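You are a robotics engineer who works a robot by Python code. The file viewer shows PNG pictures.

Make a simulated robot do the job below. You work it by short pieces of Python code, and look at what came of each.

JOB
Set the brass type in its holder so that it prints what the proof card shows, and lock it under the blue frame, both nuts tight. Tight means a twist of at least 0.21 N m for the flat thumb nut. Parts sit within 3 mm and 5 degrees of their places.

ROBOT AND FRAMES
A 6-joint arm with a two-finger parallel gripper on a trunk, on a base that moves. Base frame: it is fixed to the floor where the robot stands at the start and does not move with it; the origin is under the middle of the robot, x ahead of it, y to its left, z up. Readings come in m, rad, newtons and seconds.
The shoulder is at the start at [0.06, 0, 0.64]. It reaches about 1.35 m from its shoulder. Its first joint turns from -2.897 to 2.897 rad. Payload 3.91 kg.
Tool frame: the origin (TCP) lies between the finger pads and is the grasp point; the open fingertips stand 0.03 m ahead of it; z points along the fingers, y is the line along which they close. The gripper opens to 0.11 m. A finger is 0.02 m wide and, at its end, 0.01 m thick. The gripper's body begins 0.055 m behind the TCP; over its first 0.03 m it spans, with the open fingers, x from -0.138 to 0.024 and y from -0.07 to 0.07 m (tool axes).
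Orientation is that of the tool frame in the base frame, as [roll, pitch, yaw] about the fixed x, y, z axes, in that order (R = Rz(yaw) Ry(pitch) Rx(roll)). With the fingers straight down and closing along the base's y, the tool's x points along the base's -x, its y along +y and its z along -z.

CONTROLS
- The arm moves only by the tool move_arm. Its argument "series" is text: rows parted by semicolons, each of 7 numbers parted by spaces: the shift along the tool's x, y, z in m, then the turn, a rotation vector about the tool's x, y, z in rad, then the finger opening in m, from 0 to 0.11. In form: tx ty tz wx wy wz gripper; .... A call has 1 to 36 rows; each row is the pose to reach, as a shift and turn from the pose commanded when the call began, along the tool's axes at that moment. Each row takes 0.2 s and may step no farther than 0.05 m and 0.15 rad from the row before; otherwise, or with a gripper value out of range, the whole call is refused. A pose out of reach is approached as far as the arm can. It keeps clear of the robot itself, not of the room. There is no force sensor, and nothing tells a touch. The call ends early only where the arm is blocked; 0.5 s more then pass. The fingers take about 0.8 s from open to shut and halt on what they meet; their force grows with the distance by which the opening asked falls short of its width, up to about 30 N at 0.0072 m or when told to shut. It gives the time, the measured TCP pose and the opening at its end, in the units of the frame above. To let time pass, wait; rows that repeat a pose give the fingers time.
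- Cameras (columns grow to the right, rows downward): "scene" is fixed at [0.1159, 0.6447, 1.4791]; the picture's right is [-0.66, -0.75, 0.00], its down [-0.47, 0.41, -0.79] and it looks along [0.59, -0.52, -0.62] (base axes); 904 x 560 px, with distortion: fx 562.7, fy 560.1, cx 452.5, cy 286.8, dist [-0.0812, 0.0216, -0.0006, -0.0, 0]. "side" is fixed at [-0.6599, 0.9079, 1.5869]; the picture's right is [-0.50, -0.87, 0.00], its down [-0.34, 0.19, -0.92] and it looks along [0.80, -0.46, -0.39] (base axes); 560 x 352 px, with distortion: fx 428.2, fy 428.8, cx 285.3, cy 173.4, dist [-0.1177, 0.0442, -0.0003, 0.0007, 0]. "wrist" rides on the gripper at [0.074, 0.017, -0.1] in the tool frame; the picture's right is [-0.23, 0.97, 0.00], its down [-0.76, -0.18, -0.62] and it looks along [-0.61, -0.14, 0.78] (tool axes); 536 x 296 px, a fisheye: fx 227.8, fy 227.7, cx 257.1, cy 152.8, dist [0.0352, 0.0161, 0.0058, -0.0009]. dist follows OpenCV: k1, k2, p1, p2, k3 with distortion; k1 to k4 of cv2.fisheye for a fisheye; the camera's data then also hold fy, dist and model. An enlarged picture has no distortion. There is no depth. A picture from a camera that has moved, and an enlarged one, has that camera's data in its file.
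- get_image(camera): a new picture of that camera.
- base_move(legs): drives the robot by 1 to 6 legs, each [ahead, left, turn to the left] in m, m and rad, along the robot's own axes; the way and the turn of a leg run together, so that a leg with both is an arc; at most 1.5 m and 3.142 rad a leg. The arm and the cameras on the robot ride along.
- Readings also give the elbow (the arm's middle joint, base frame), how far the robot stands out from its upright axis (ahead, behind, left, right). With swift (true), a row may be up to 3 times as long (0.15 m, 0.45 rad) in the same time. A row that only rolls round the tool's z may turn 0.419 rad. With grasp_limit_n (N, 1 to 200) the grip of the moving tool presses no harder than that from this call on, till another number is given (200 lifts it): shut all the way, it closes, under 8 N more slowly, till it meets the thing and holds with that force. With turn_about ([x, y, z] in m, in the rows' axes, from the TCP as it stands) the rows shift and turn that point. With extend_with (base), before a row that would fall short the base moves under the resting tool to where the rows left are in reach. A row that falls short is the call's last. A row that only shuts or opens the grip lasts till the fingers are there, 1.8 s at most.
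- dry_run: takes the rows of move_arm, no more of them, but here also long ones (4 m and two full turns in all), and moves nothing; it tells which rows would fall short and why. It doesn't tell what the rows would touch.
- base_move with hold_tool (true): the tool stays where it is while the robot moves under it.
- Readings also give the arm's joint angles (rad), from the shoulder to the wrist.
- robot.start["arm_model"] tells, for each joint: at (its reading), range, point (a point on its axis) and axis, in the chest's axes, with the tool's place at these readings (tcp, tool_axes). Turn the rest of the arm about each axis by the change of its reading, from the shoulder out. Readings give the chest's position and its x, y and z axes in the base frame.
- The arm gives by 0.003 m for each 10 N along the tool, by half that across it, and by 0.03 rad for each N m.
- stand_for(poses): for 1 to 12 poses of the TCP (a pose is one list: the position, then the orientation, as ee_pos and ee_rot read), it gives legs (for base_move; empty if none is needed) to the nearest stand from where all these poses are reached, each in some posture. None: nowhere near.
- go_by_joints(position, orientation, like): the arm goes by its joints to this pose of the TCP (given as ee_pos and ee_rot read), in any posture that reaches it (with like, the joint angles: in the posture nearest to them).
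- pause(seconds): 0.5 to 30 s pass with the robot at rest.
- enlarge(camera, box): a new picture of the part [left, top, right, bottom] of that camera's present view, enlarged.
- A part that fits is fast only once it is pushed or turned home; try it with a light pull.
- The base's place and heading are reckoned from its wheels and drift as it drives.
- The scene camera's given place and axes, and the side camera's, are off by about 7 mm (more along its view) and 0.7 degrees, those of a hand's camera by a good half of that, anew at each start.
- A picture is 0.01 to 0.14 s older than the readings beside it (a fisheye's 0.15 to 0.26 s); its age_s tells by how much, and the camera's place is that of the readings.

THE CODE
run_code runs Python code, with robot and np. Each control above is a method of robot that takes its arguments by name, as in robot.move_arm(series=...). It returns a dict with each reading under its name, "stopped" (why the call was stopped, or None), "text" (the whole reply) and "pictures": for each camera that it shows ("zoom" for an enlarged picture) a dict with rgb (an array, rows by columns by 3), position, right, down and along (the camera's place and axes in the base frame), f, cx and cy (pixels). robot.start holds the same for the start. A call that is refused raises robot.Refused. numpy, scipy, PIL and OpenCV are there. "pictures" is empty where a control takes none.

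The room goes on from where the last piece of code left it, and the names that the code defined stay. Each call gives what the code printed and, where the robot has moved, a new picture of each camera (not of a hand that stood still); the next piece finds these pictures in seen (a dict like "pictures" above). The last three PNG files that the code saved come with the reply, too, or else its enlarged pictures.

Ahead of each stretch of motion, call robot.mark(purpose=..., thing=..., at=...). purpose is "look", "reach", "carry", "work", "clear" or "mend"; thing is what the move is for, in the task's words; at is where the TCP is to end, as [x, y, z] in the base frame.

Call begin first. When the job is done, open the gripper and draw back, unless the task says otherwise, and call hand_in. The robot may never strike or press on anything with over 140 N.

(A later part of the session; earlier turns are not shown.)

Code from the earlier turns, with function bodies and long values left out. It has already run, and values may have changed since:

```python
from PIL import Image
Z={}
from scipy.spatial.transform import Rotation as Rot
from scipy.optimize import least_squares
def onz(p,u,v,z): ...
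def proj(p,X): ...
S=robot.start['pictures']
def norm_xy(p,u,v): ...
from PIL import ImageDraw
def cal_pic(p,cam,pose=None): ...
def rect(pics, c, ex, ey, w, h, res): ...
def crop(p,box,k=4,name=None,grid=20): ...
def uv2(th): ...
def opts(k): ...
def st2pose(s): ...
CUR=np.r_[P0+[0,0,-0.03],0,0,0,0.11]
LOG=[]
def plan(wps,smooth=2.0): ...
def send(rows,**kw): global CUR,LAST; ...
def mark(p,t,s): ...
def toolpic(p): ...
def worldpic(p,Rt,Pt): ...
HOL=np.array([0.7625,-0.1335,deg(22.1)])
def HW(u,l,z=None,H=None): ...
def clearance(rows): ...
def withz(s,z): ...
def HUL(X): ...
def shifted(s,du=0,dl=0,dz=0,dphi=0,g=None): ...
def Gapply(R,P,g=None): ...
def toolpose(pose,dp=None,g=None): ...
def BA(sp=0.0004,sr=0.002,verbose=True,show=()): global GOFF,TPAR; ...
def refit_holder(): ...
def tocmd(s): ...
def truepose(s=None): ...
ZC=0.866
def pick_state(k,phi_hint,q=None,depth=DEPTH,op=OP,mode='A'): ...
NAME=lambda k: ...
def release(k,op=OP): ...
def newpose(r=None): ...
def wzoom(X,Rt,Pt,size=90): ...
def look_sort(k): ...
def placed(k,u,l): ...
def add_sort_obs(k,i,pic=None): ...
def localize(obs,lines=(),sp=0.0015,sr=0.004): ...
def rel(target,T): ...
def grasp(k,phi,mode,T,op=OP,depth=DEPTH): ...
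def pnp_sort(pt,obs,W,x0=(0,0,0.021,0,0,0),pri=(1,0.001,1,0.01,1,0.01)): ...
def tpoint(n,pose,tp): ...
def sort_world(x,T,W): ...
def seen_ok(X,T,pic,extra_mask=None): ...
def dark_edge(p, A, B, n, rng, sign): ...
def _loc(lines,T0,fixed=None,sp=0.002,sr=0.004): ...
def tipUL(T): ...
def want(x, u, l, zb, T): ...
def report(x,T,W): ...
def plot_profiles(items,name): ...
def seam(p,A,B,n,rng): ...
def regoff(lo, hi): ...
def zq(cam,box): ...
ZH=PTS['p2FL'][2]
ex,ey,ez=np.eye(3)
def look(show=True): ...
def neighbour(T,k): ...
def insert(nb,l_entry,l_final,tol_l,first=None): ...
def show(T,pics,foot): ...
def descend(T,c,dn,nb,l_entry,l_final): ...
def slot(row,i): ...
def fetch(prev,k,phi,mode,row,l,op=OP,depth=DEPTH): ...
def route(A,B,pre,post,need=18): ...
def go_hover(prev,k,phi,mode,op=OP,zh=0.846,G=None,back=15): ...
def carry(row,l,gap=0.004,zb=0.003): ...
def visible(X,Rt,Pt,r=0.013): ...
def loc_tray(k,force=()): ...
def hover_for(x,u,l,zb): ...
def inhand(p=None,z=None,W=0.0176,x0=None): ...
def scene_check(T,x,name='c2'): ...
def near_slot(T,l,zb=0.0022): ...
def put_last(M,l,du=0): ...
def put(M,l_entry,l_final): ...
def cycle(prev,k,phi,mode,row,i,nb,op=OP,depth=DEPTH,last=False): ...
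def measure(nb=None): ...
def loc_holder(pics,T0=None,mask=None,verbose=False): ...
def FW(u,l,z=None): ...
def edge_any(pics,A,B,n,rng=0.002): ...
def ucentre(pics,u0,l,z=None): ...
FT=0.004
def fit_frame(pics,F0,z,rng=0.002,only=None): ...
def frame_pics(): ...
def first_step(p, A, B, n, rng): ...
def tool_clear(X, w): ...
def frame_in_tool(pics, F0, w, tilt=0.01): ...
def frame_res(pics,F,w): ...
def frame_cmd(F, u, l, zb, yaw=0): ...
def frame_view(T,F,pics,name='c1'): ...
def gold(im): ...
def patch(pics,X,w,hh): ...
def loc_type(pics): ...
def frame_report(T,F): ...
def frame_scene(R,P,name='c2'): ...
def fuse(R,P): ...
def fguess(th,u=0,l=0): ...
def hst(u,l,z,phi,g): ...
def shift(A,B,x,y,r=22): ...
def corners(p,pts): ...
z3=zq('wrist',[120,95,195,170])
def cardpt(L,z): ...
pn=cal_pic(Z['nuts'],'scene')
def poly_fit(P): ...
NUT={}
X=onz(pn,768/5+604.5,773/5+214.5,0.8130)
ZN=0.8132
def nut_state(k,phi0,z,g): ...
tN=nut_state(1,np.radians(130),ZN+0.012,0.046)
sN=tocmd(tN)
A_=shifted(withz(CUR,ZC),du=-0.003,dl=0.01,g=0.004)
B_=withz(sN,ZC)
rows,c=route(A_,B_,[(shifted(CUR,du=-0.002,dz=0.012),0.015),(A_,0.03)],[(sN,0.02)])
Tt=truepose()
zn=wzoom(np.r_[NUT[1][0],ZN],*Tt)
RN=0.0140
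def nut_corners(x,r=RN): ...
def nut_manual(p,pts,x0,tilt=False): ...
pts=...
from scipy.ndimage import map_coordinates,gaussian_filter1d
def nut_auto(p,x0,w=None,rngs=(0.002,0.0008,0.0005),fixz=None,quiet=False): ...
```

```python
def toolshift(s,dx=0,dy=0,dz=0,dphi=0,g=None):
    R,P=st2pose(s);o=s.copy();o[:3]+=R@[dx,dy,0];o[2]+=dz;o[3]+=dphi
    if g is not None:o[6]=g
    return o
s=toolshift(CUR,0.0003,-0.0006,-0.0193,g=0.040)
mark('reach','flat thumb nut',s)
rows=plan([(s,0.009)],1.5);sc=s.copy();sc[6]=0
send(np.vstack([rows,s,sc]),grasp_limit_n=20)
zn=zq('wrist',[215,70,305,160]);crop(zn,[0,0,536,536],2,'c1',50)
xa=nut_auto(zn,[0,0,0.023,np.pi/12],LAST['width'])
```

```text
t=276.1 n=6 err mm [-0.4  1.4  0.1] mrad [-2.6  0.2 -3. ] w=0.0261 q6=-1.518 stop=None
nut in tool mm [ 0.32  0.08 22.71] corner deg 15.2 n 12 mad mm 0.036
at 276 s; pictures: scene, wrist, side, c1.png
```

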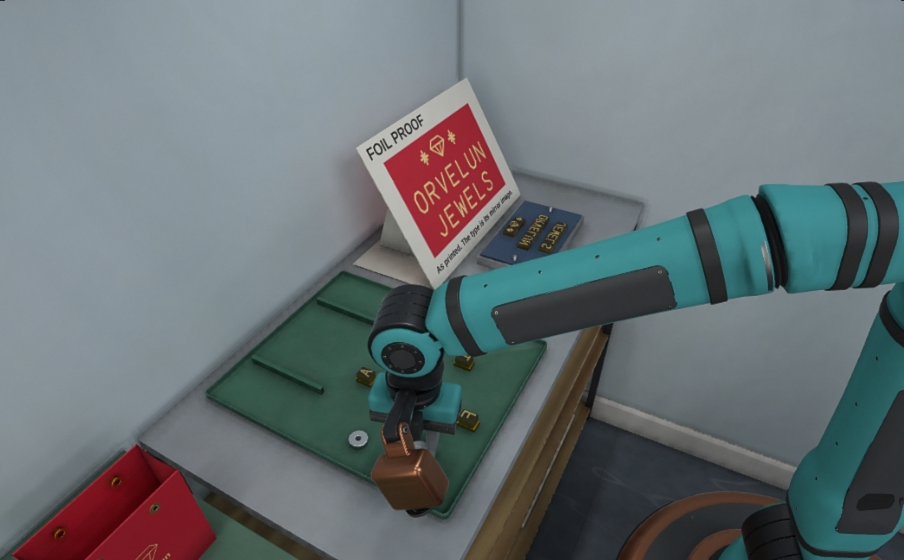

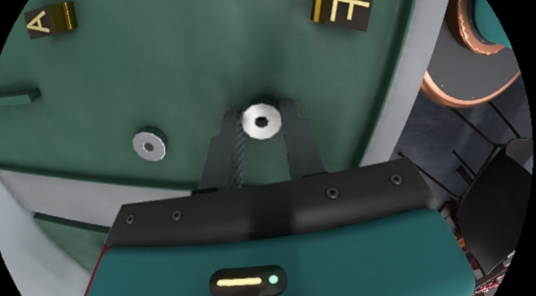

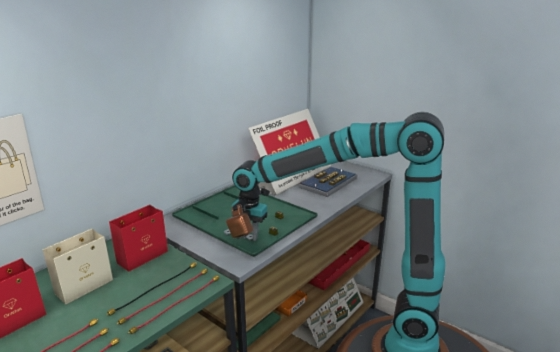

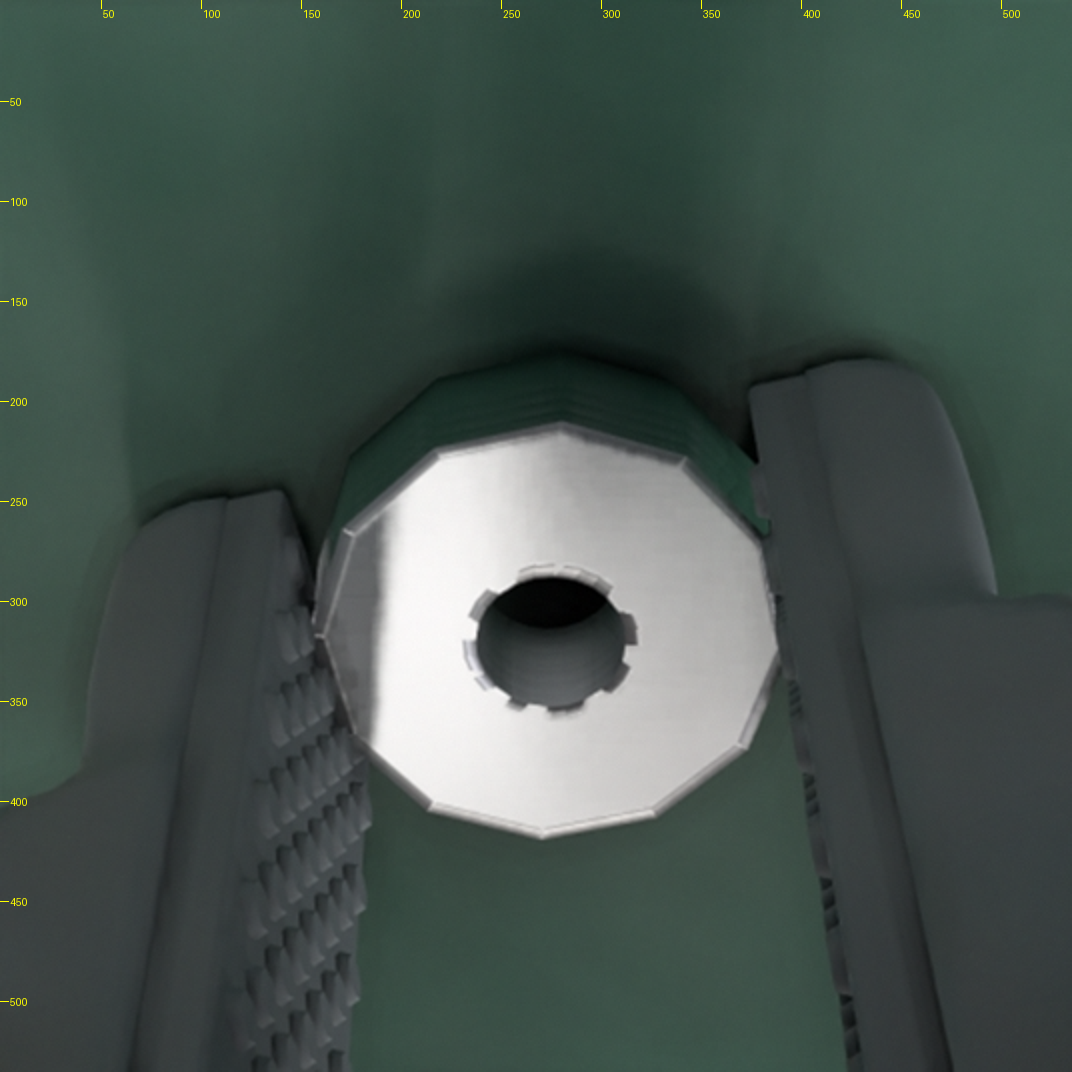

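```python
T_z3=truepose(LOG[-3][0]);Z['z3']=z3;XN=xa.copy()
STUD={'R':HW(0,-0.1059,ZH+0.0134),'L':HW(0,0.1059,ZH+0.0134)}
def over_stud(k,phi,h,xn=None):
    s=np.r_[STUD[k][:2],STUD[k][2]+h+0.002,phi,0,0,0]
    if xn is not None: s=toolshift(s,-xn[0],-xn[1])
    return s
sH=tocmd(over_stud('R',np.radians(150),0.003,XN))
A_=withz(CUR,ZC);B_=withz(sH,ZC)
rows,c=route(A_,B_,[(withz(CUR,CUR[2]+0.012),0.012),(A_,0.03)],[(sH,0.014)])
mark('carry','flat thumb nut',withz(sH,sH[2]-0.005))
send(rows)
zn=zq('wrist',[215,70,305,160]);XN=nut_auto(zn,XN,LAST['width'])
zs=zq('scene',[521,180,581,225]);Image.fromarray(zs['rgb']).save('c2.png')
WP=[zq('wrist',b) for b in([215,70,305,160],[130,10,220,100],[205,0,295,90],[290,60,380,150],[130,90,220,180],[60,30,150,120])]
Tt=truepose();a,b=uv2(HOL[2])
Image.fromarray(rect([worldpic(p,*Tt) for p in WP[::-1]],HW(0,-0.1,ZH+FT),-b,-a,0.10,0.17,0.00015)).save('c1.png')
Image.fromarray(rect([worldpic(z3,*T_z3)],HW(0,-0.1059,ZH+FT),-b,-a,0.05,0.05,0.00005)).save('c3.png')
```

```text
22 rows, bow 0 {'card': 80, 'back': 266, 'right': 68}
t=281.6 n=22 err mm [-0.2  1.2  0.6] mrad [ 0.5 -1.   3.4] w=0.0253 q6=-2.925 stop=None
nut in tool mm [ 1.15  0.22 20.79] corner deg 23.0 n 12 mad mm 0.023
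at 282 s; pictures: scene, wrist, side, c2.png, c1.png, c3.png
```

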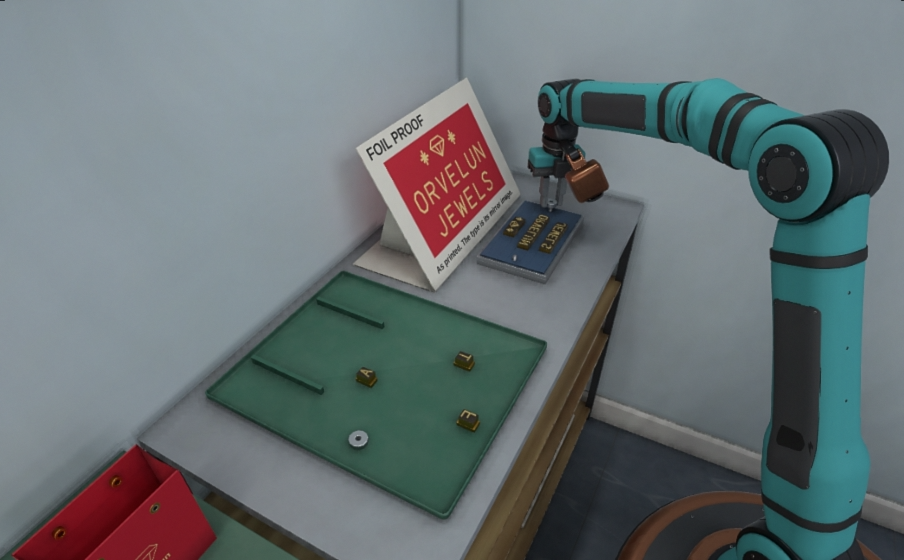

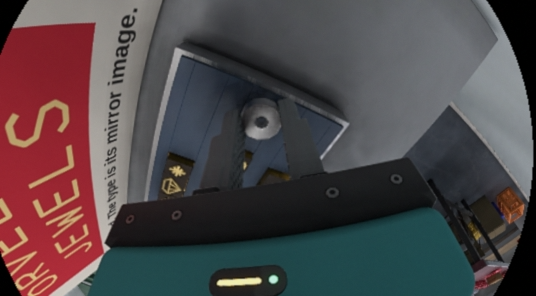

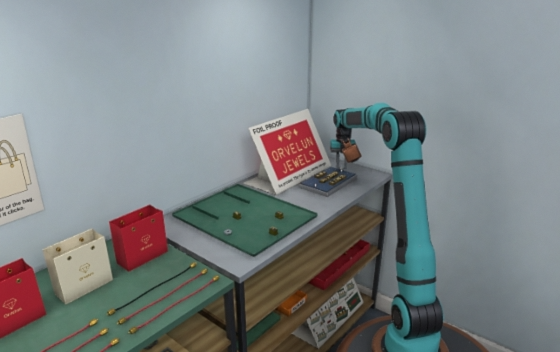

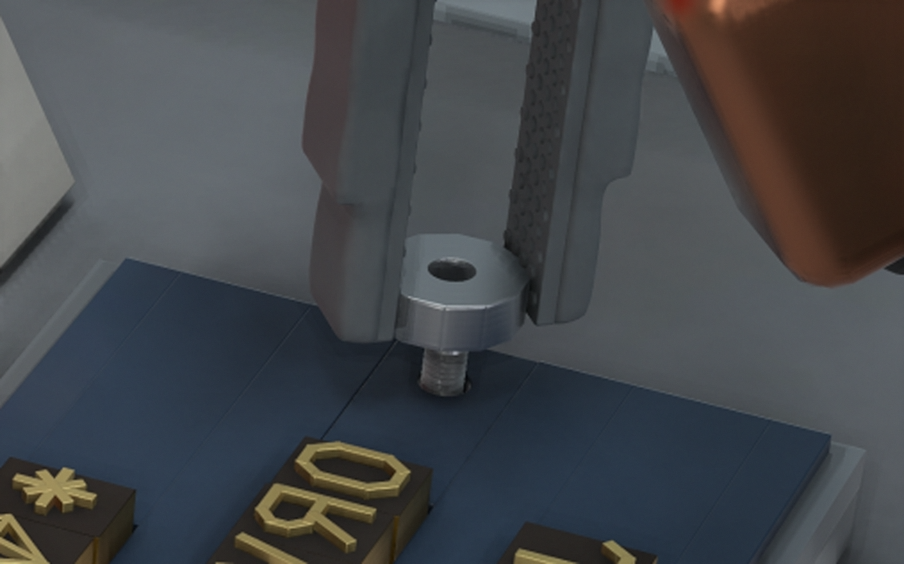

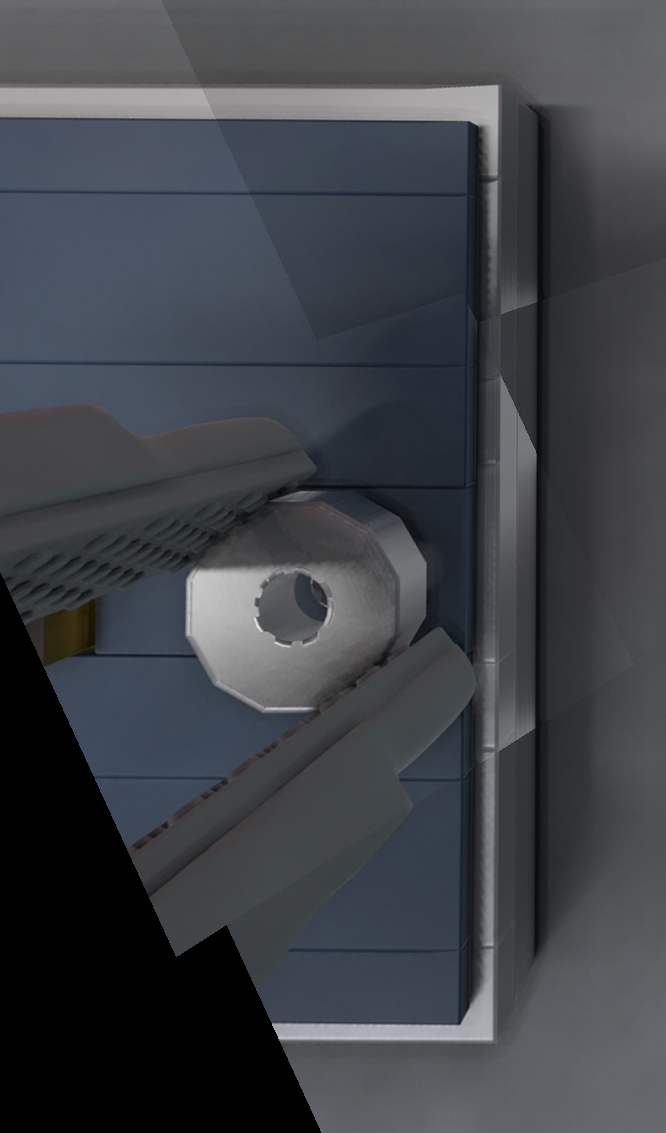

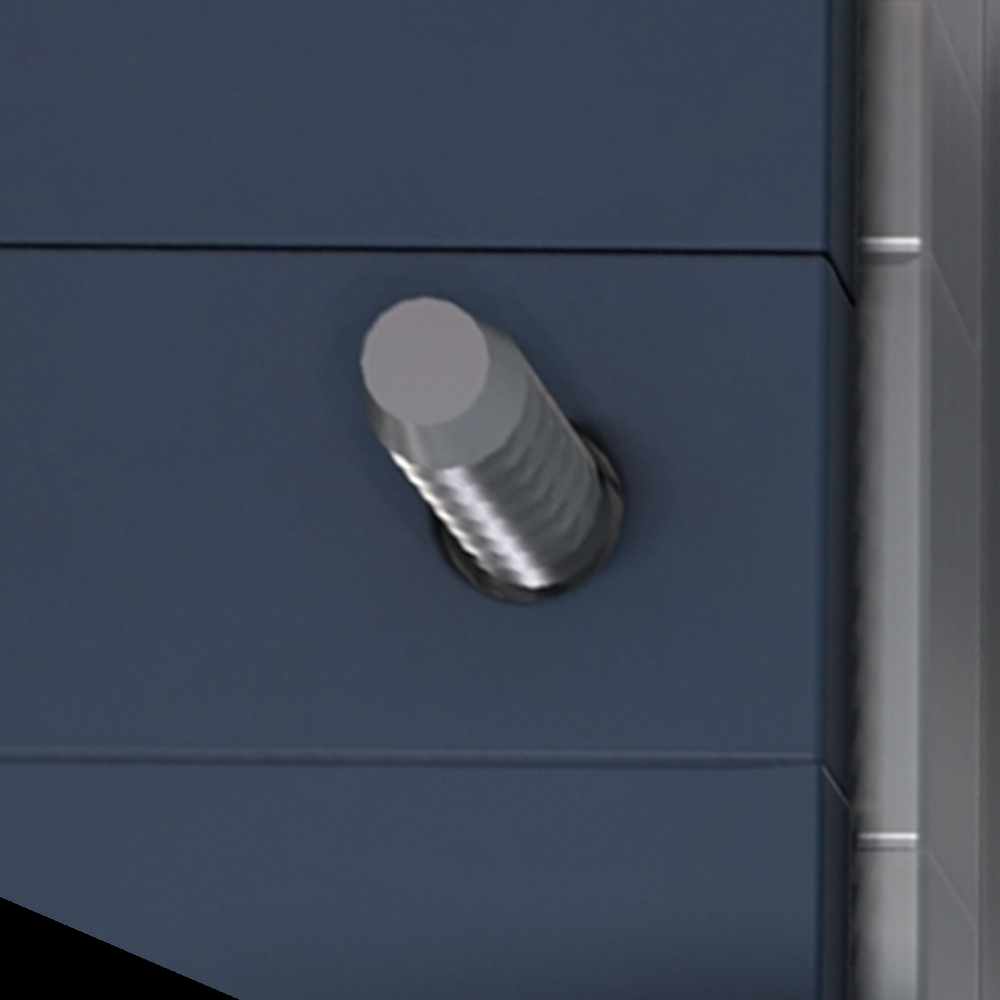

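```python
crop(zn,[130,150,420,440],4,'c1',20);crop(zs,[370,210,560,410],5,'c2',20)
```

```text
at 282 s; pictures: c1.png, c2.png
```

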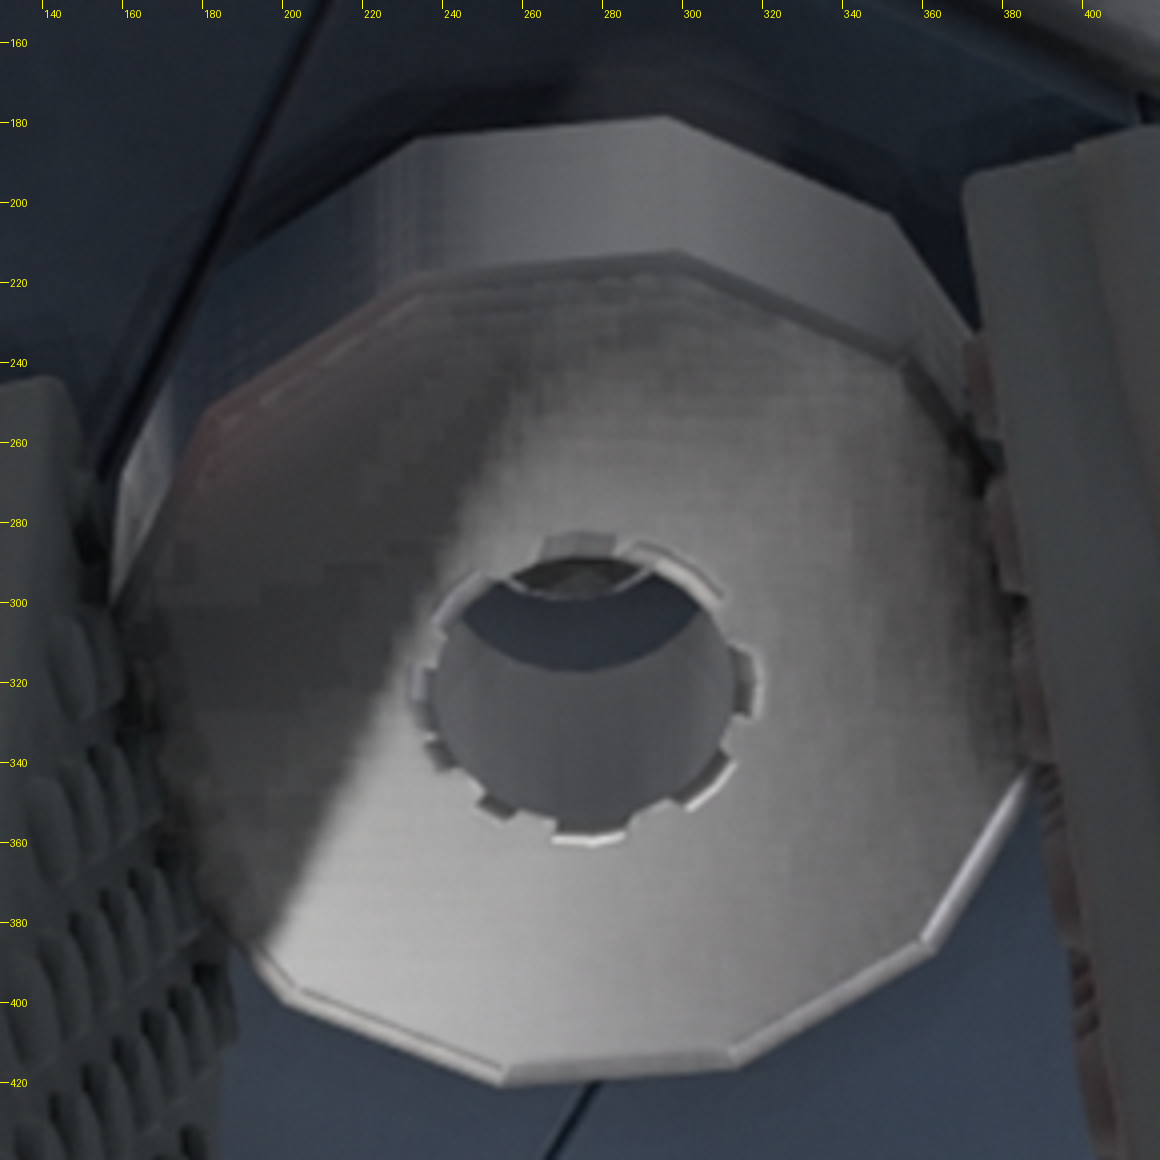

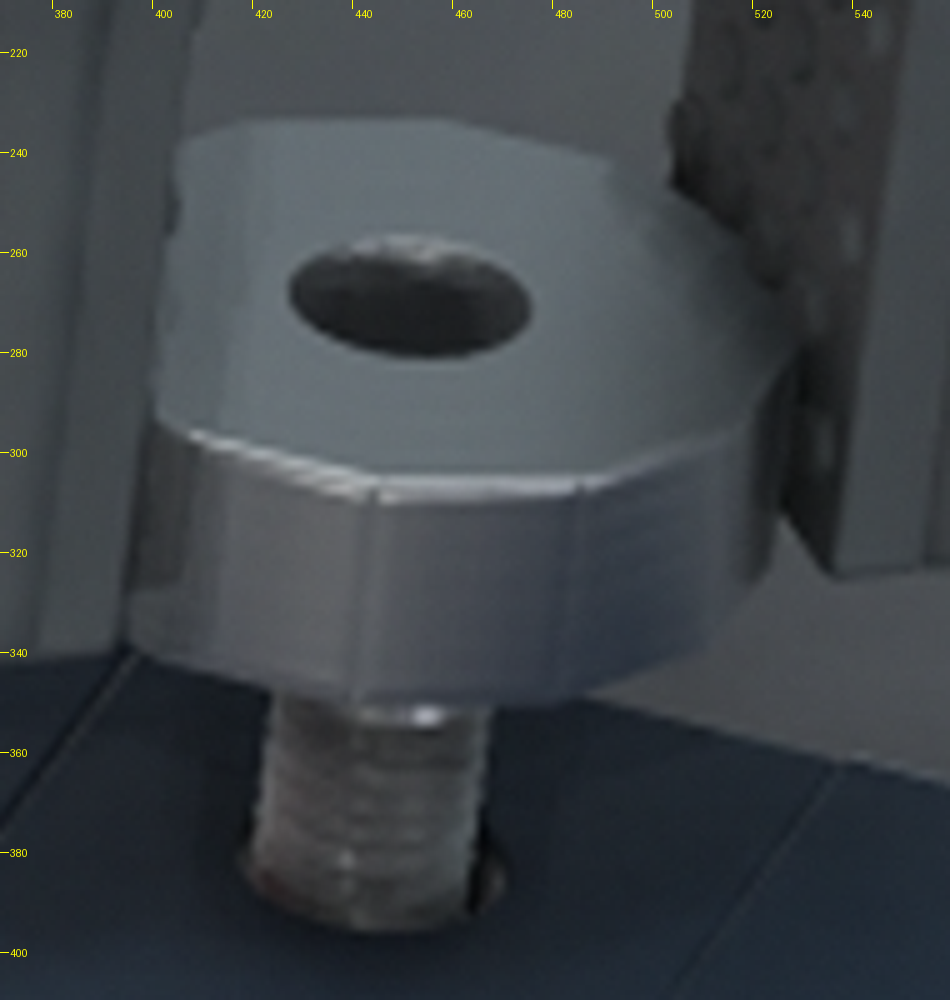

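```python
pw_=np.array([(680,250),(1030,772),(934,952),(738,1068),(502,1087),(284,1002),(208,408),(423,272)])/4-.5+[130,150]
x1=nut_manual(zn,pw_,XN);x2=nut_manual(zn,pw_,np.r_[XN,0,0])
# frame pose on holder: right hole centred on stud, left hole 0.7 mm back
FYAW=-0.0042
def frame_world(yaw=None,du=0.0003,dl=-0.0001):
    a,b=uv2(HOL[2]+(FYAW if yaw is None else yaw));return np.stack([a,b,ez],1),HW(du,dl,ZH+FT)
def seam_d(p,A_,B_,n,rng,kind):
    G=p['rgb'].astype(float).mean(2);ds=np.arange(-rng,rng+1e-9,0.00004);fs=np.linspace(0,1,14)
    X=(A_+(B_-A_)*fs[:,None,None]+n*ds[None,:,None]).reshape(-1,3);q=proj(p,X)
    if q.min()<3 or q.max()>532: return None
    pr=map_coordinates(G,[q[:,1],q[:,0]],order=1).reshape(14,-1).mean(0)
    g=np.abs(gaussian_filter1d(pr,4,order=2)) if kind=='line' else np.abs(gaussian_filter1d(pr,3,order=1))
    g[:8]=0;g[-8:]=0;j=g.argmax()
    if j<=8 or j>=len(g)-9: return None
    return ds[j]
def loc_frame(pics,side,w,T0=None,show=True):
    Rf,Pf=frame_world();T=truepose() if T0 is None else T0;segs=[]
    for u in(-0.0569,-0.0311,-0.0129,0.0129,0.0311,0.0569):
        for l0 in np.arange(0.068,0.115,0.008): segs.append(([u,side*l0,0],[u,side*(l0+0.006),0],[1,0,0],'line'))
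    for u0 in np.arange(-0.066,0.06,0.009): segs.append(([u0,side*0.121,0],[u0+0.006,side*0.121,0],[0,1,0],'end'))
    for rng in(0.003,0.0012):
        L=[];wp=[worldpic(p,*T) for p in pics];cam=wp[0]['position']
        for A_,B_,n,kind in segs:
            A_,B_,n=Pf+Rf@np.array(A_),Pf+Rf@np.array(B_),Rf@np.array(n,float);M=(A_+B_)/2
            if kind=='end':
                if (cam-M)@n*side>0: A_=A_-FT*ez;B_=B_-FT*ez;M=(A_+B_)/2
            Xt=(np.array([A_,B_,A_+n*rng,A_-n*rng,B_+n*rng,B_-n*rng])-T[1])@T[0]
            if not tool_clear(Xt,w).all(): continue
            o=toolpic(S['wrist'])['position'];hid=False
            for zz in(0.021,0.026,0.033): hid|=(np.hypot(*(o+(Xt-o)*((zz-o[2])/(Xt[:,2]-o[2]))[:,None])[:,:2].T)<0.016).any()
            if hid: continue
            for p,pw in zip(pics,wp):
                d=seam_d(pw,A_,B_,n,rng,kind)
                if d is not None: L.append((norm_xy(p,*proj(pw,M+n*d)[0]),M,n,0.00015));break
        import io,contextlib
        buf=io.StringIO()
        with contextlib.redirect_stdout(buf): T=localize([],L)
    if show: print(buf.getvalue().replace('\n',' '))
    return T
Tl=loc_frame(WP,-1,0.0253)
def nut_off(T,x,k):
    X=T[1]+T[0]@x[:3];d=(X-STUD[k]);a,b=uv2(HOL[2]);print('nut top - stud top: u,l,z mm',np.round([d@a*1000,d@b*1000,d[2]*1000],2));return d
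for x in(x1,x2,XN):nut_off(Tl,x,'R')
ps=cal_pic(zs,'scene')
for nm,q in(('hole centre',(410,302)),('stud base',(372,873))):
    q=np.array(q)/5-.5+[370,210]
    for z in ((0.025,0.026,0.027,0.028) if nm[0]=='h' else (0.004,)): print(nm,(HUL(onz(ps,*q,ZH+z))[0]*1000).round(2))
```

```text
nut in tool mm [ 0.26  0.06 22.28] corner deg 23.7 tilt [] rms 1.79
nut in tool mm [-1.44 -0.27 25.27] corner deg 23.4 tilt [  7.1 -66.7] rms 1.19
  loc mrad/mm [ 0.63 -1.39  2.56  0.05  2.08  0.5 ] res [ 0.   0.  -0.2  0.3  0.   0.1  0.1  0.   0.  -0.2  0.   0.  -0.2  0.3  0.3  0.3  0.3  0.8  0.8 -2.9 -2.9 -2.9 -2.7  1.6  1.6  1.6] 
nut top - stud top: u,l,z mm [ 0.83  1.96 13.23]
nut top - stud top: u,l,z mm [ 0.05  3.51 10.23]
nut top - stud top: u,l,z mm [ 1.25  1.17 14.71]
hole centre [   1.75 -109.11   25.  ]
hole centre [   1.27 -107.41   26.  ]
hole centre [   0.78 -105.72   27.  ]
hole centre [   0.3  -104.02   28.  ]
stud base [  -0.62 -105.14    4.  ]
at 282 s; pictures: none, as the robot has not moved
```

```python
import io,contextlib
def seam_d(p,A_,B_,n,rng,kind):
    G=p['rgb'].astype(float);ds=np.arange(-rng,rng+1e-9,0.00004);fs=np.linspace(0,1,14)
    X=(A_+(B_-A_)*fs[:,None,None]+n*ds[None,:,None]).reshape(-1,3);q=proj(p,X)
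    if q.min()<3 or q.max()>532: return None
    pr=np.stack([map_coordinates(G[...,c],[q[:,1],q[:,0]],order=1).reshape(14,-1).mean(0) for c in range(3)]);m=pr.mean(0)
    if kind=='line':
        g=np.abs(gaussian_filter1d(m,4,order=2));g[:8]=0;g[-8:]=0;j=g.argmax()
        return None if j<=8 or j>=len(g)-9 else ds[j]
    # first clear step going outward from the frame's top
    g=np.abs(gaussian_filter1d(np.log(m+3),3,order=1));pk=[j for j in range(6,len(g)-6) if g[j]>=g[j-1] and g[j]>g[j+1] and g[j]>0.012]
    return ds[pk[0]] if pk else None
def loc_frame(pics,side,w,T0=None,show=True,draw=None):
    Rf,Pf=frame_world();T=truepose() if T0 is None else T0;segs=[]
    for u in(-0.0569,-0.0311,-0.0129,0.0129,0.0311,0.0569):
        for l0 in np.arange(0.068,0.115,0.008): segs.append(([u,side*l0,0],[u,side*(l0+0.006),0],[1,0,0],'line'))
    for u0 in np.arange(-0.066,0.06,0.009): segs.append(([u0,side*0.121,0],[u0+0.006,side*0.121,0],[0,side,0],'end'))
    for rng in(0.0035,0.0012):
        L=[];wp=[worldpic(p,*T) for p in pics]
        for A_,B_,n,kind in segs:
            A_,B_,n=Pf+Rf@np.array(A_),Pf+Rf@np.array(B_),Rf@np.array(n,float);M=(A_+B_)/2
            Xt=(np.array([A_,B_,A_+n*rng,A_-n*rng,B_+n*rng,B_-n*rng])-T[1])@T[0]
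            if not tool_clear(Xt,w).all(): continue
            o=toolpic(S['wrist'])['position'];hid=False
            for zz in(0.021,0.026,0.033): hid|=(np.hypot(*(o+(Xt-o)*((zz-o[2])/(Xt[:,2]-o[2]))[:,None])[:,:2].T)<0.016).any()
            if hid: continue
            for p,pw in zip(pics,wp):
                d=seam_d(pw,A_,B_,n,rng,kind)
                if d is not None: L.append((norm_xy(p,*proj(pw,M+n*d)[0]),M,n,0.00015));break
        buf=io.StringIO()
        with contextlib.redirect_stdout(buf): T=localize([],L)
    if show: print(buf.getvalue().replace('\n',' '))
    return T
x1=nut_manual(zn,pw_[[0,2,3,4,5,6,7]],XN);x2=nut_manual(zn,pw_[[0,2,3,4,5,6,7]],np.r_[XN,0,0])
Tl=loc_frame(WP,-1,0.0253)
for x in(x1,x2,XN):nut_off(Tl,x,'R')
print('tool tilt mrad',(Tl[0][:2,2]*1000).round(1))
```

```text
nut in tool mm [ 0.88  0.28 21.23] corner deg 23.5 tilt [] rms 0.81
nut in tool mm [-0.21  0.05 23.16] corner deg 23.5 tilt [ 14.1 -35.4] rms 0.37
  loc mrad/mm [ 0.4  -2.58  4.74  1.36 -1.3   0.51] res [ 0.1 -0.4  0.7 -0.2 -0.2  0.1  0.1  0.1 -0.2 -0.2 -0.2  0.   0.3  0.  -0.3 -0.3 -0.3 -0.3  2.4 -0.5 -0.2 -0.2  0.   0.   0.3] 
nut top - stud top: u,l,z mm [ 1.02 -2.29 14.28]
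nut top - stud top: u,l,z mm [ 0.53 -1.29 12.35]
nut top - stud top: u,l,z mm [ 1.23 -2.47 14.72]
tool tilt mrad [2.6 0.4]
at 282 s; pictures: none, as the robot has not moved
```

```python
s1=shifted(CUR,du=-0.0009,dl=0.0013,dz=-0.0015);s2=shifted(s1,dz=-0.0045)
mark('carry','flat thumb nut',s2)
send(plan([(s1,0.0015),(s2,0.0015)],1))
def nut_look(k,side,boxes=None,save=True):
    global zn,zs,WP,Tl,XN
    zn=zq('wrist',[215,70,305,160]);XN=nut_auto(zn,XN,LAST['width'])
    zs=zq('scene',[521,180,581,225] if k=='R' else [485,225,545,270])
    WP=[zn]+[zq('wrist',b) for b in(boxes or ([130,10,220,100],[205,0,295,90],[290,60,380,150],[130,90,220,180]))]
    Tl=loc_frame(WP,side,LAST['width']);nut_off(Tl,XN,k)
    print('tips over frame mm',round((Tl[1][2]-0.03-ZH-FT)*1000,2),'TCP u,l',(HUL(Tl[1]+Tl[0][:,2]*0.027)[0,:2]*1000).round(2))
    if save: crop(zn,[130,150,420,440],3,'c1',20);crop(zs,[290,150,640,450],3,'c2',20)
nut_look('R',-1)
```

```text
t=282.8 n=6 err mm [0.1 2.6 4.9] mrad [ 1.7 -2.8  3.4] w=0.0253 q6=-2.923 stop=None
nut in tool mm [ 1.15  0.22 20.79] corner deg 23.5 n 12 mad mm 0.022
  loc mrad/mm [ 1.02 -3.39  4.47  1.27  0.78  2.89] res [ 0.2  0.1 -0.6  0.5 -0.1 -0.1 -0.1 -0.1  0.1  0.1 -0.2 -0.2 -0.2  0.4  0.1  0.1 -0.2 -0.2 -0.2 -0.2  2.3 -1.2 -0.4 -0.3 -0.1  0.2  0.2  0.5] 
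nut top - stud top: u,l,z mm [ 1.04  0.81 11.1 ]
tips over frame mm 11.29 TCP u,l [   0.52 -104.06]
at 283 s; pictures: scene, wrist, side, c1.png, c2.png
```

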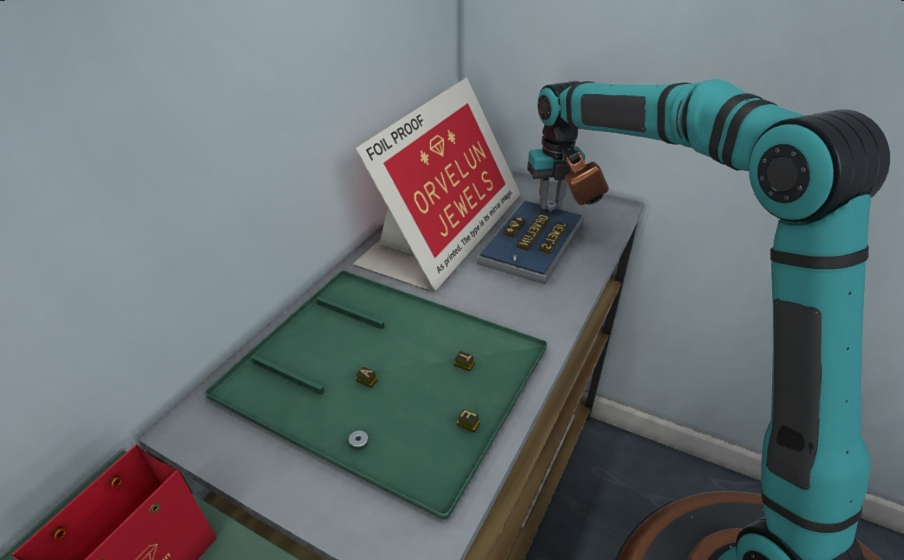

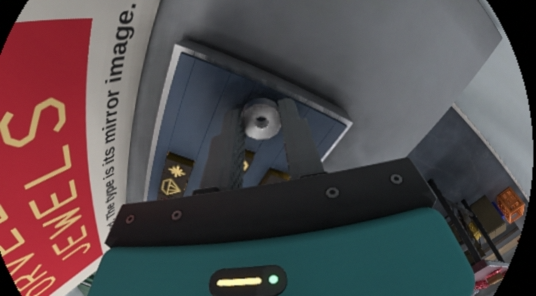

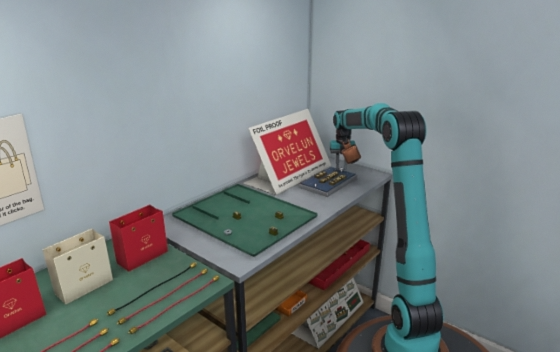

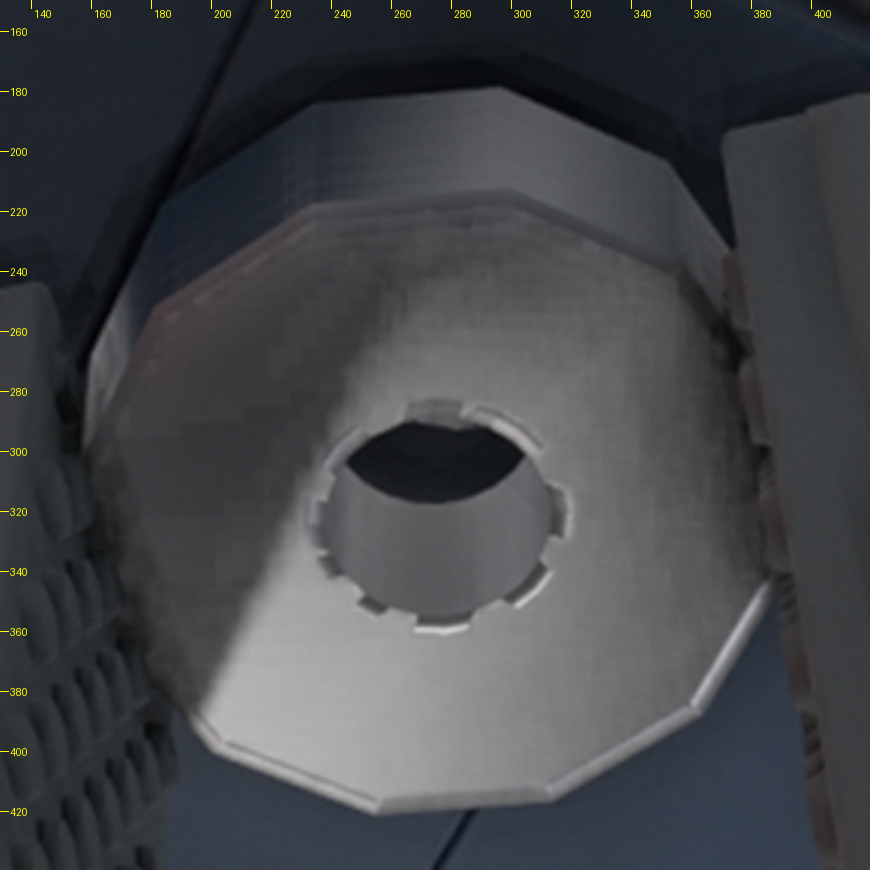

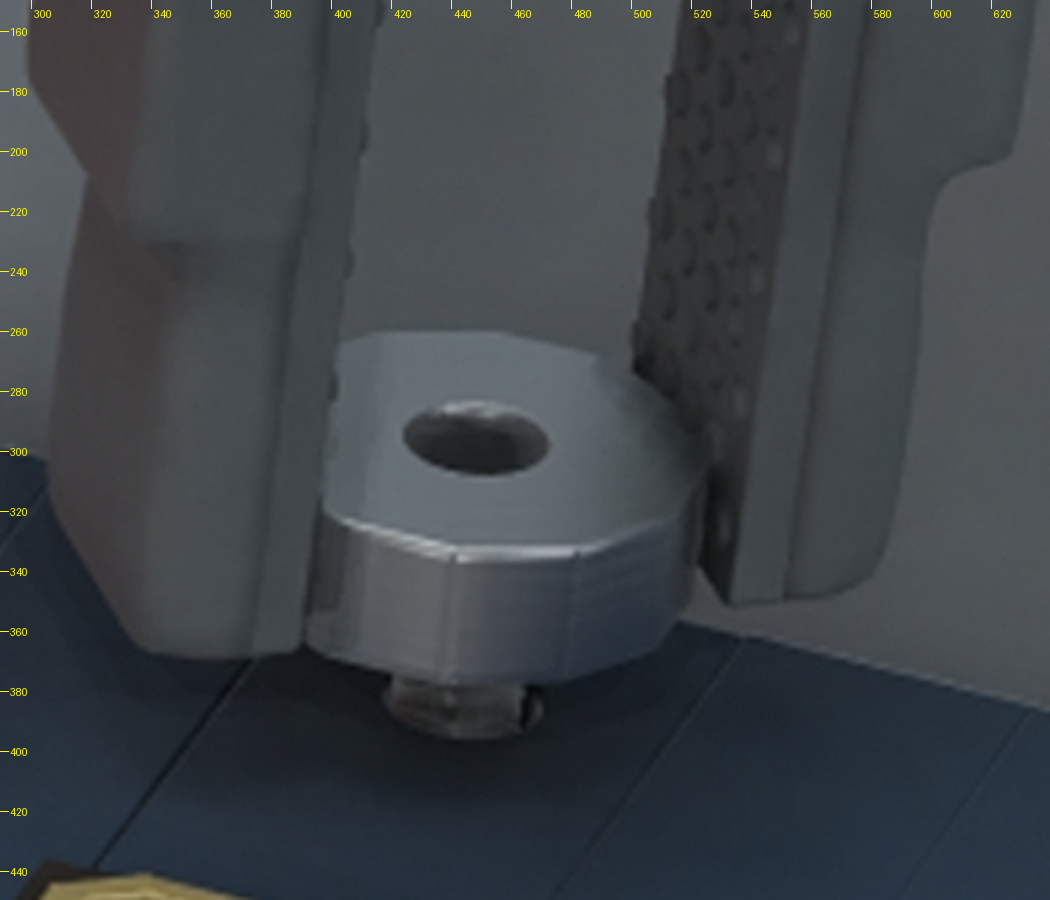

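```python
a,b=uv2(HOL[2]);c=HW(0.02,-0.095,ZH+FT);res=0.0001
im=Image.fromarray(rect([worldpic(p,*Tl) for p in WP[::-1]],c,-b,-a,0.08,0.12,res));d=ImageDraw.Draw(im);W,H=im.size
px=lambda X:((-(X-c)@b)/res+(W-1)/2,(-(X-c)@a)/res+(H-1)/2)
Rf,Pf=frame_world()
for u in(-0.0311,-0.0129,0.0129,0.0311,0.0569,0.068):
    for l in(-0.121,-0.1,-0.08,-0.065):
        x,y=px(Pf+Rf@[u,l,0]);d.ellipse([x-1.5,y-1.5,x+1.5,y+1.5],fill=(255,255,0))
im.save('c1.png')
ps=cal_pic(zs,'scene');im=crop(zs,[370,230,560,420],5,None,20);d=ImageDraw.Draw(im)
def dot(X,col):
    for q in (proj(ps,X)-[370,230]+.5)*5: d.ellipse([q[0]-2,q[1]-2,q[0]+2,q[1]+2],fill=col)
t=np.arange(0,6.28,0.39);ring=np.stack([np.cos(t),np.sin(t),0*t],1)
dot(HW(0,-0.1059,ZH+FT)+ring*0.004,(255,255,0))
xw=np.r_[-0.00021,0.00005,0.02316,XN[3],0.014,-0.035];dot(Tl[1]+nut_corners(xw)@Tl[0].T,(255,0,0))
dot(np.array([Tl[1]+Tl[0]@[sx*0.01,sy*0.01265,0.03] for sx in(1,-1) for sy in(1,-1)]),(0,255,0))
im.save('c2.png')
```

```text
at 283 s; pictures: c1.png, c2.png
```

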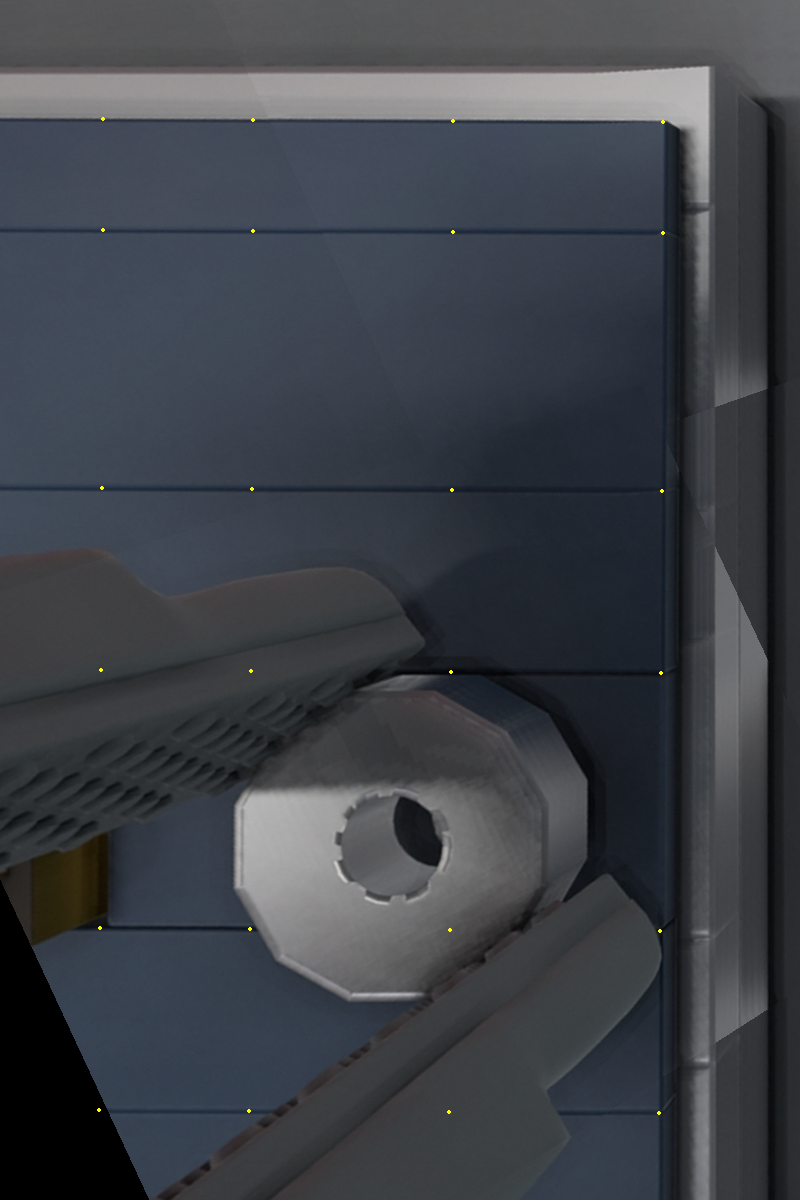

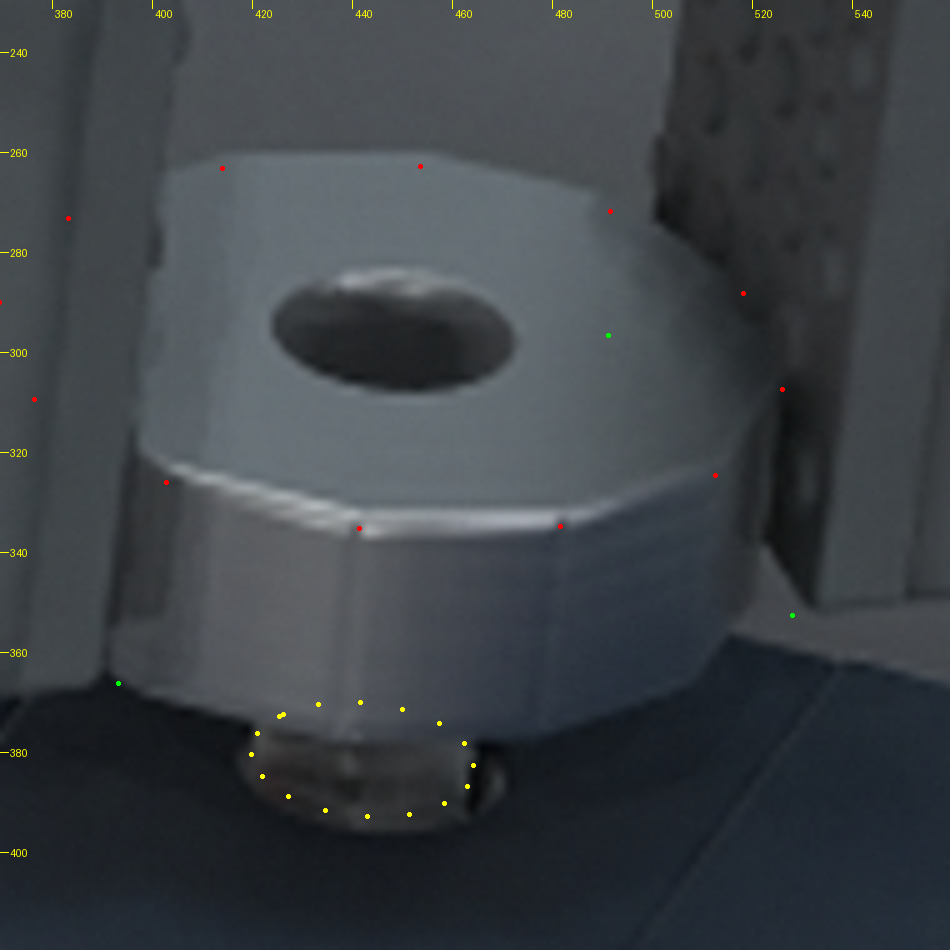

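```python
s=shifted(CUR,du=-0.0002,dl=-0.0015)
mark('carry','flat thumb nut',s)
send(plan([(s,0.001)],1))
nut_look('R',-1)
```

```text
t=283.6 n=3 err mm [-0.5  3.6  4.9] mrad [ 2.2 -2.   3.4] w=0.0253 q6=-2.925 stop=None
nut in tool mm [ 1.15  0.21 20.78] corner deg 23.6 n 12 mad mm 0.026
  loc mrad/mm [ 1.71 -3.52  5.47  0.8   2.16  2.8 ] res [ 0.1  0.1 -0.7  0.6 -0.2 -0.2 -0.2  0.1  0.1  0.1 -0.3 -0.3 -0.3  0.3  0.3  0.3 -0.2 -0.2 -0.2 -0.2 -1.5  6.5 -0.4 -0.2 -0.2  0.1  0.4  0.4] 
nut top - stud top: u,l,z mm [ 0.94  0.78 11.03]
tips over frame mm 11.21 TCP u,l [   0.41 -104.08]
at 284 s; pictures: scene, wrist, side, c1.png, c2.png
```

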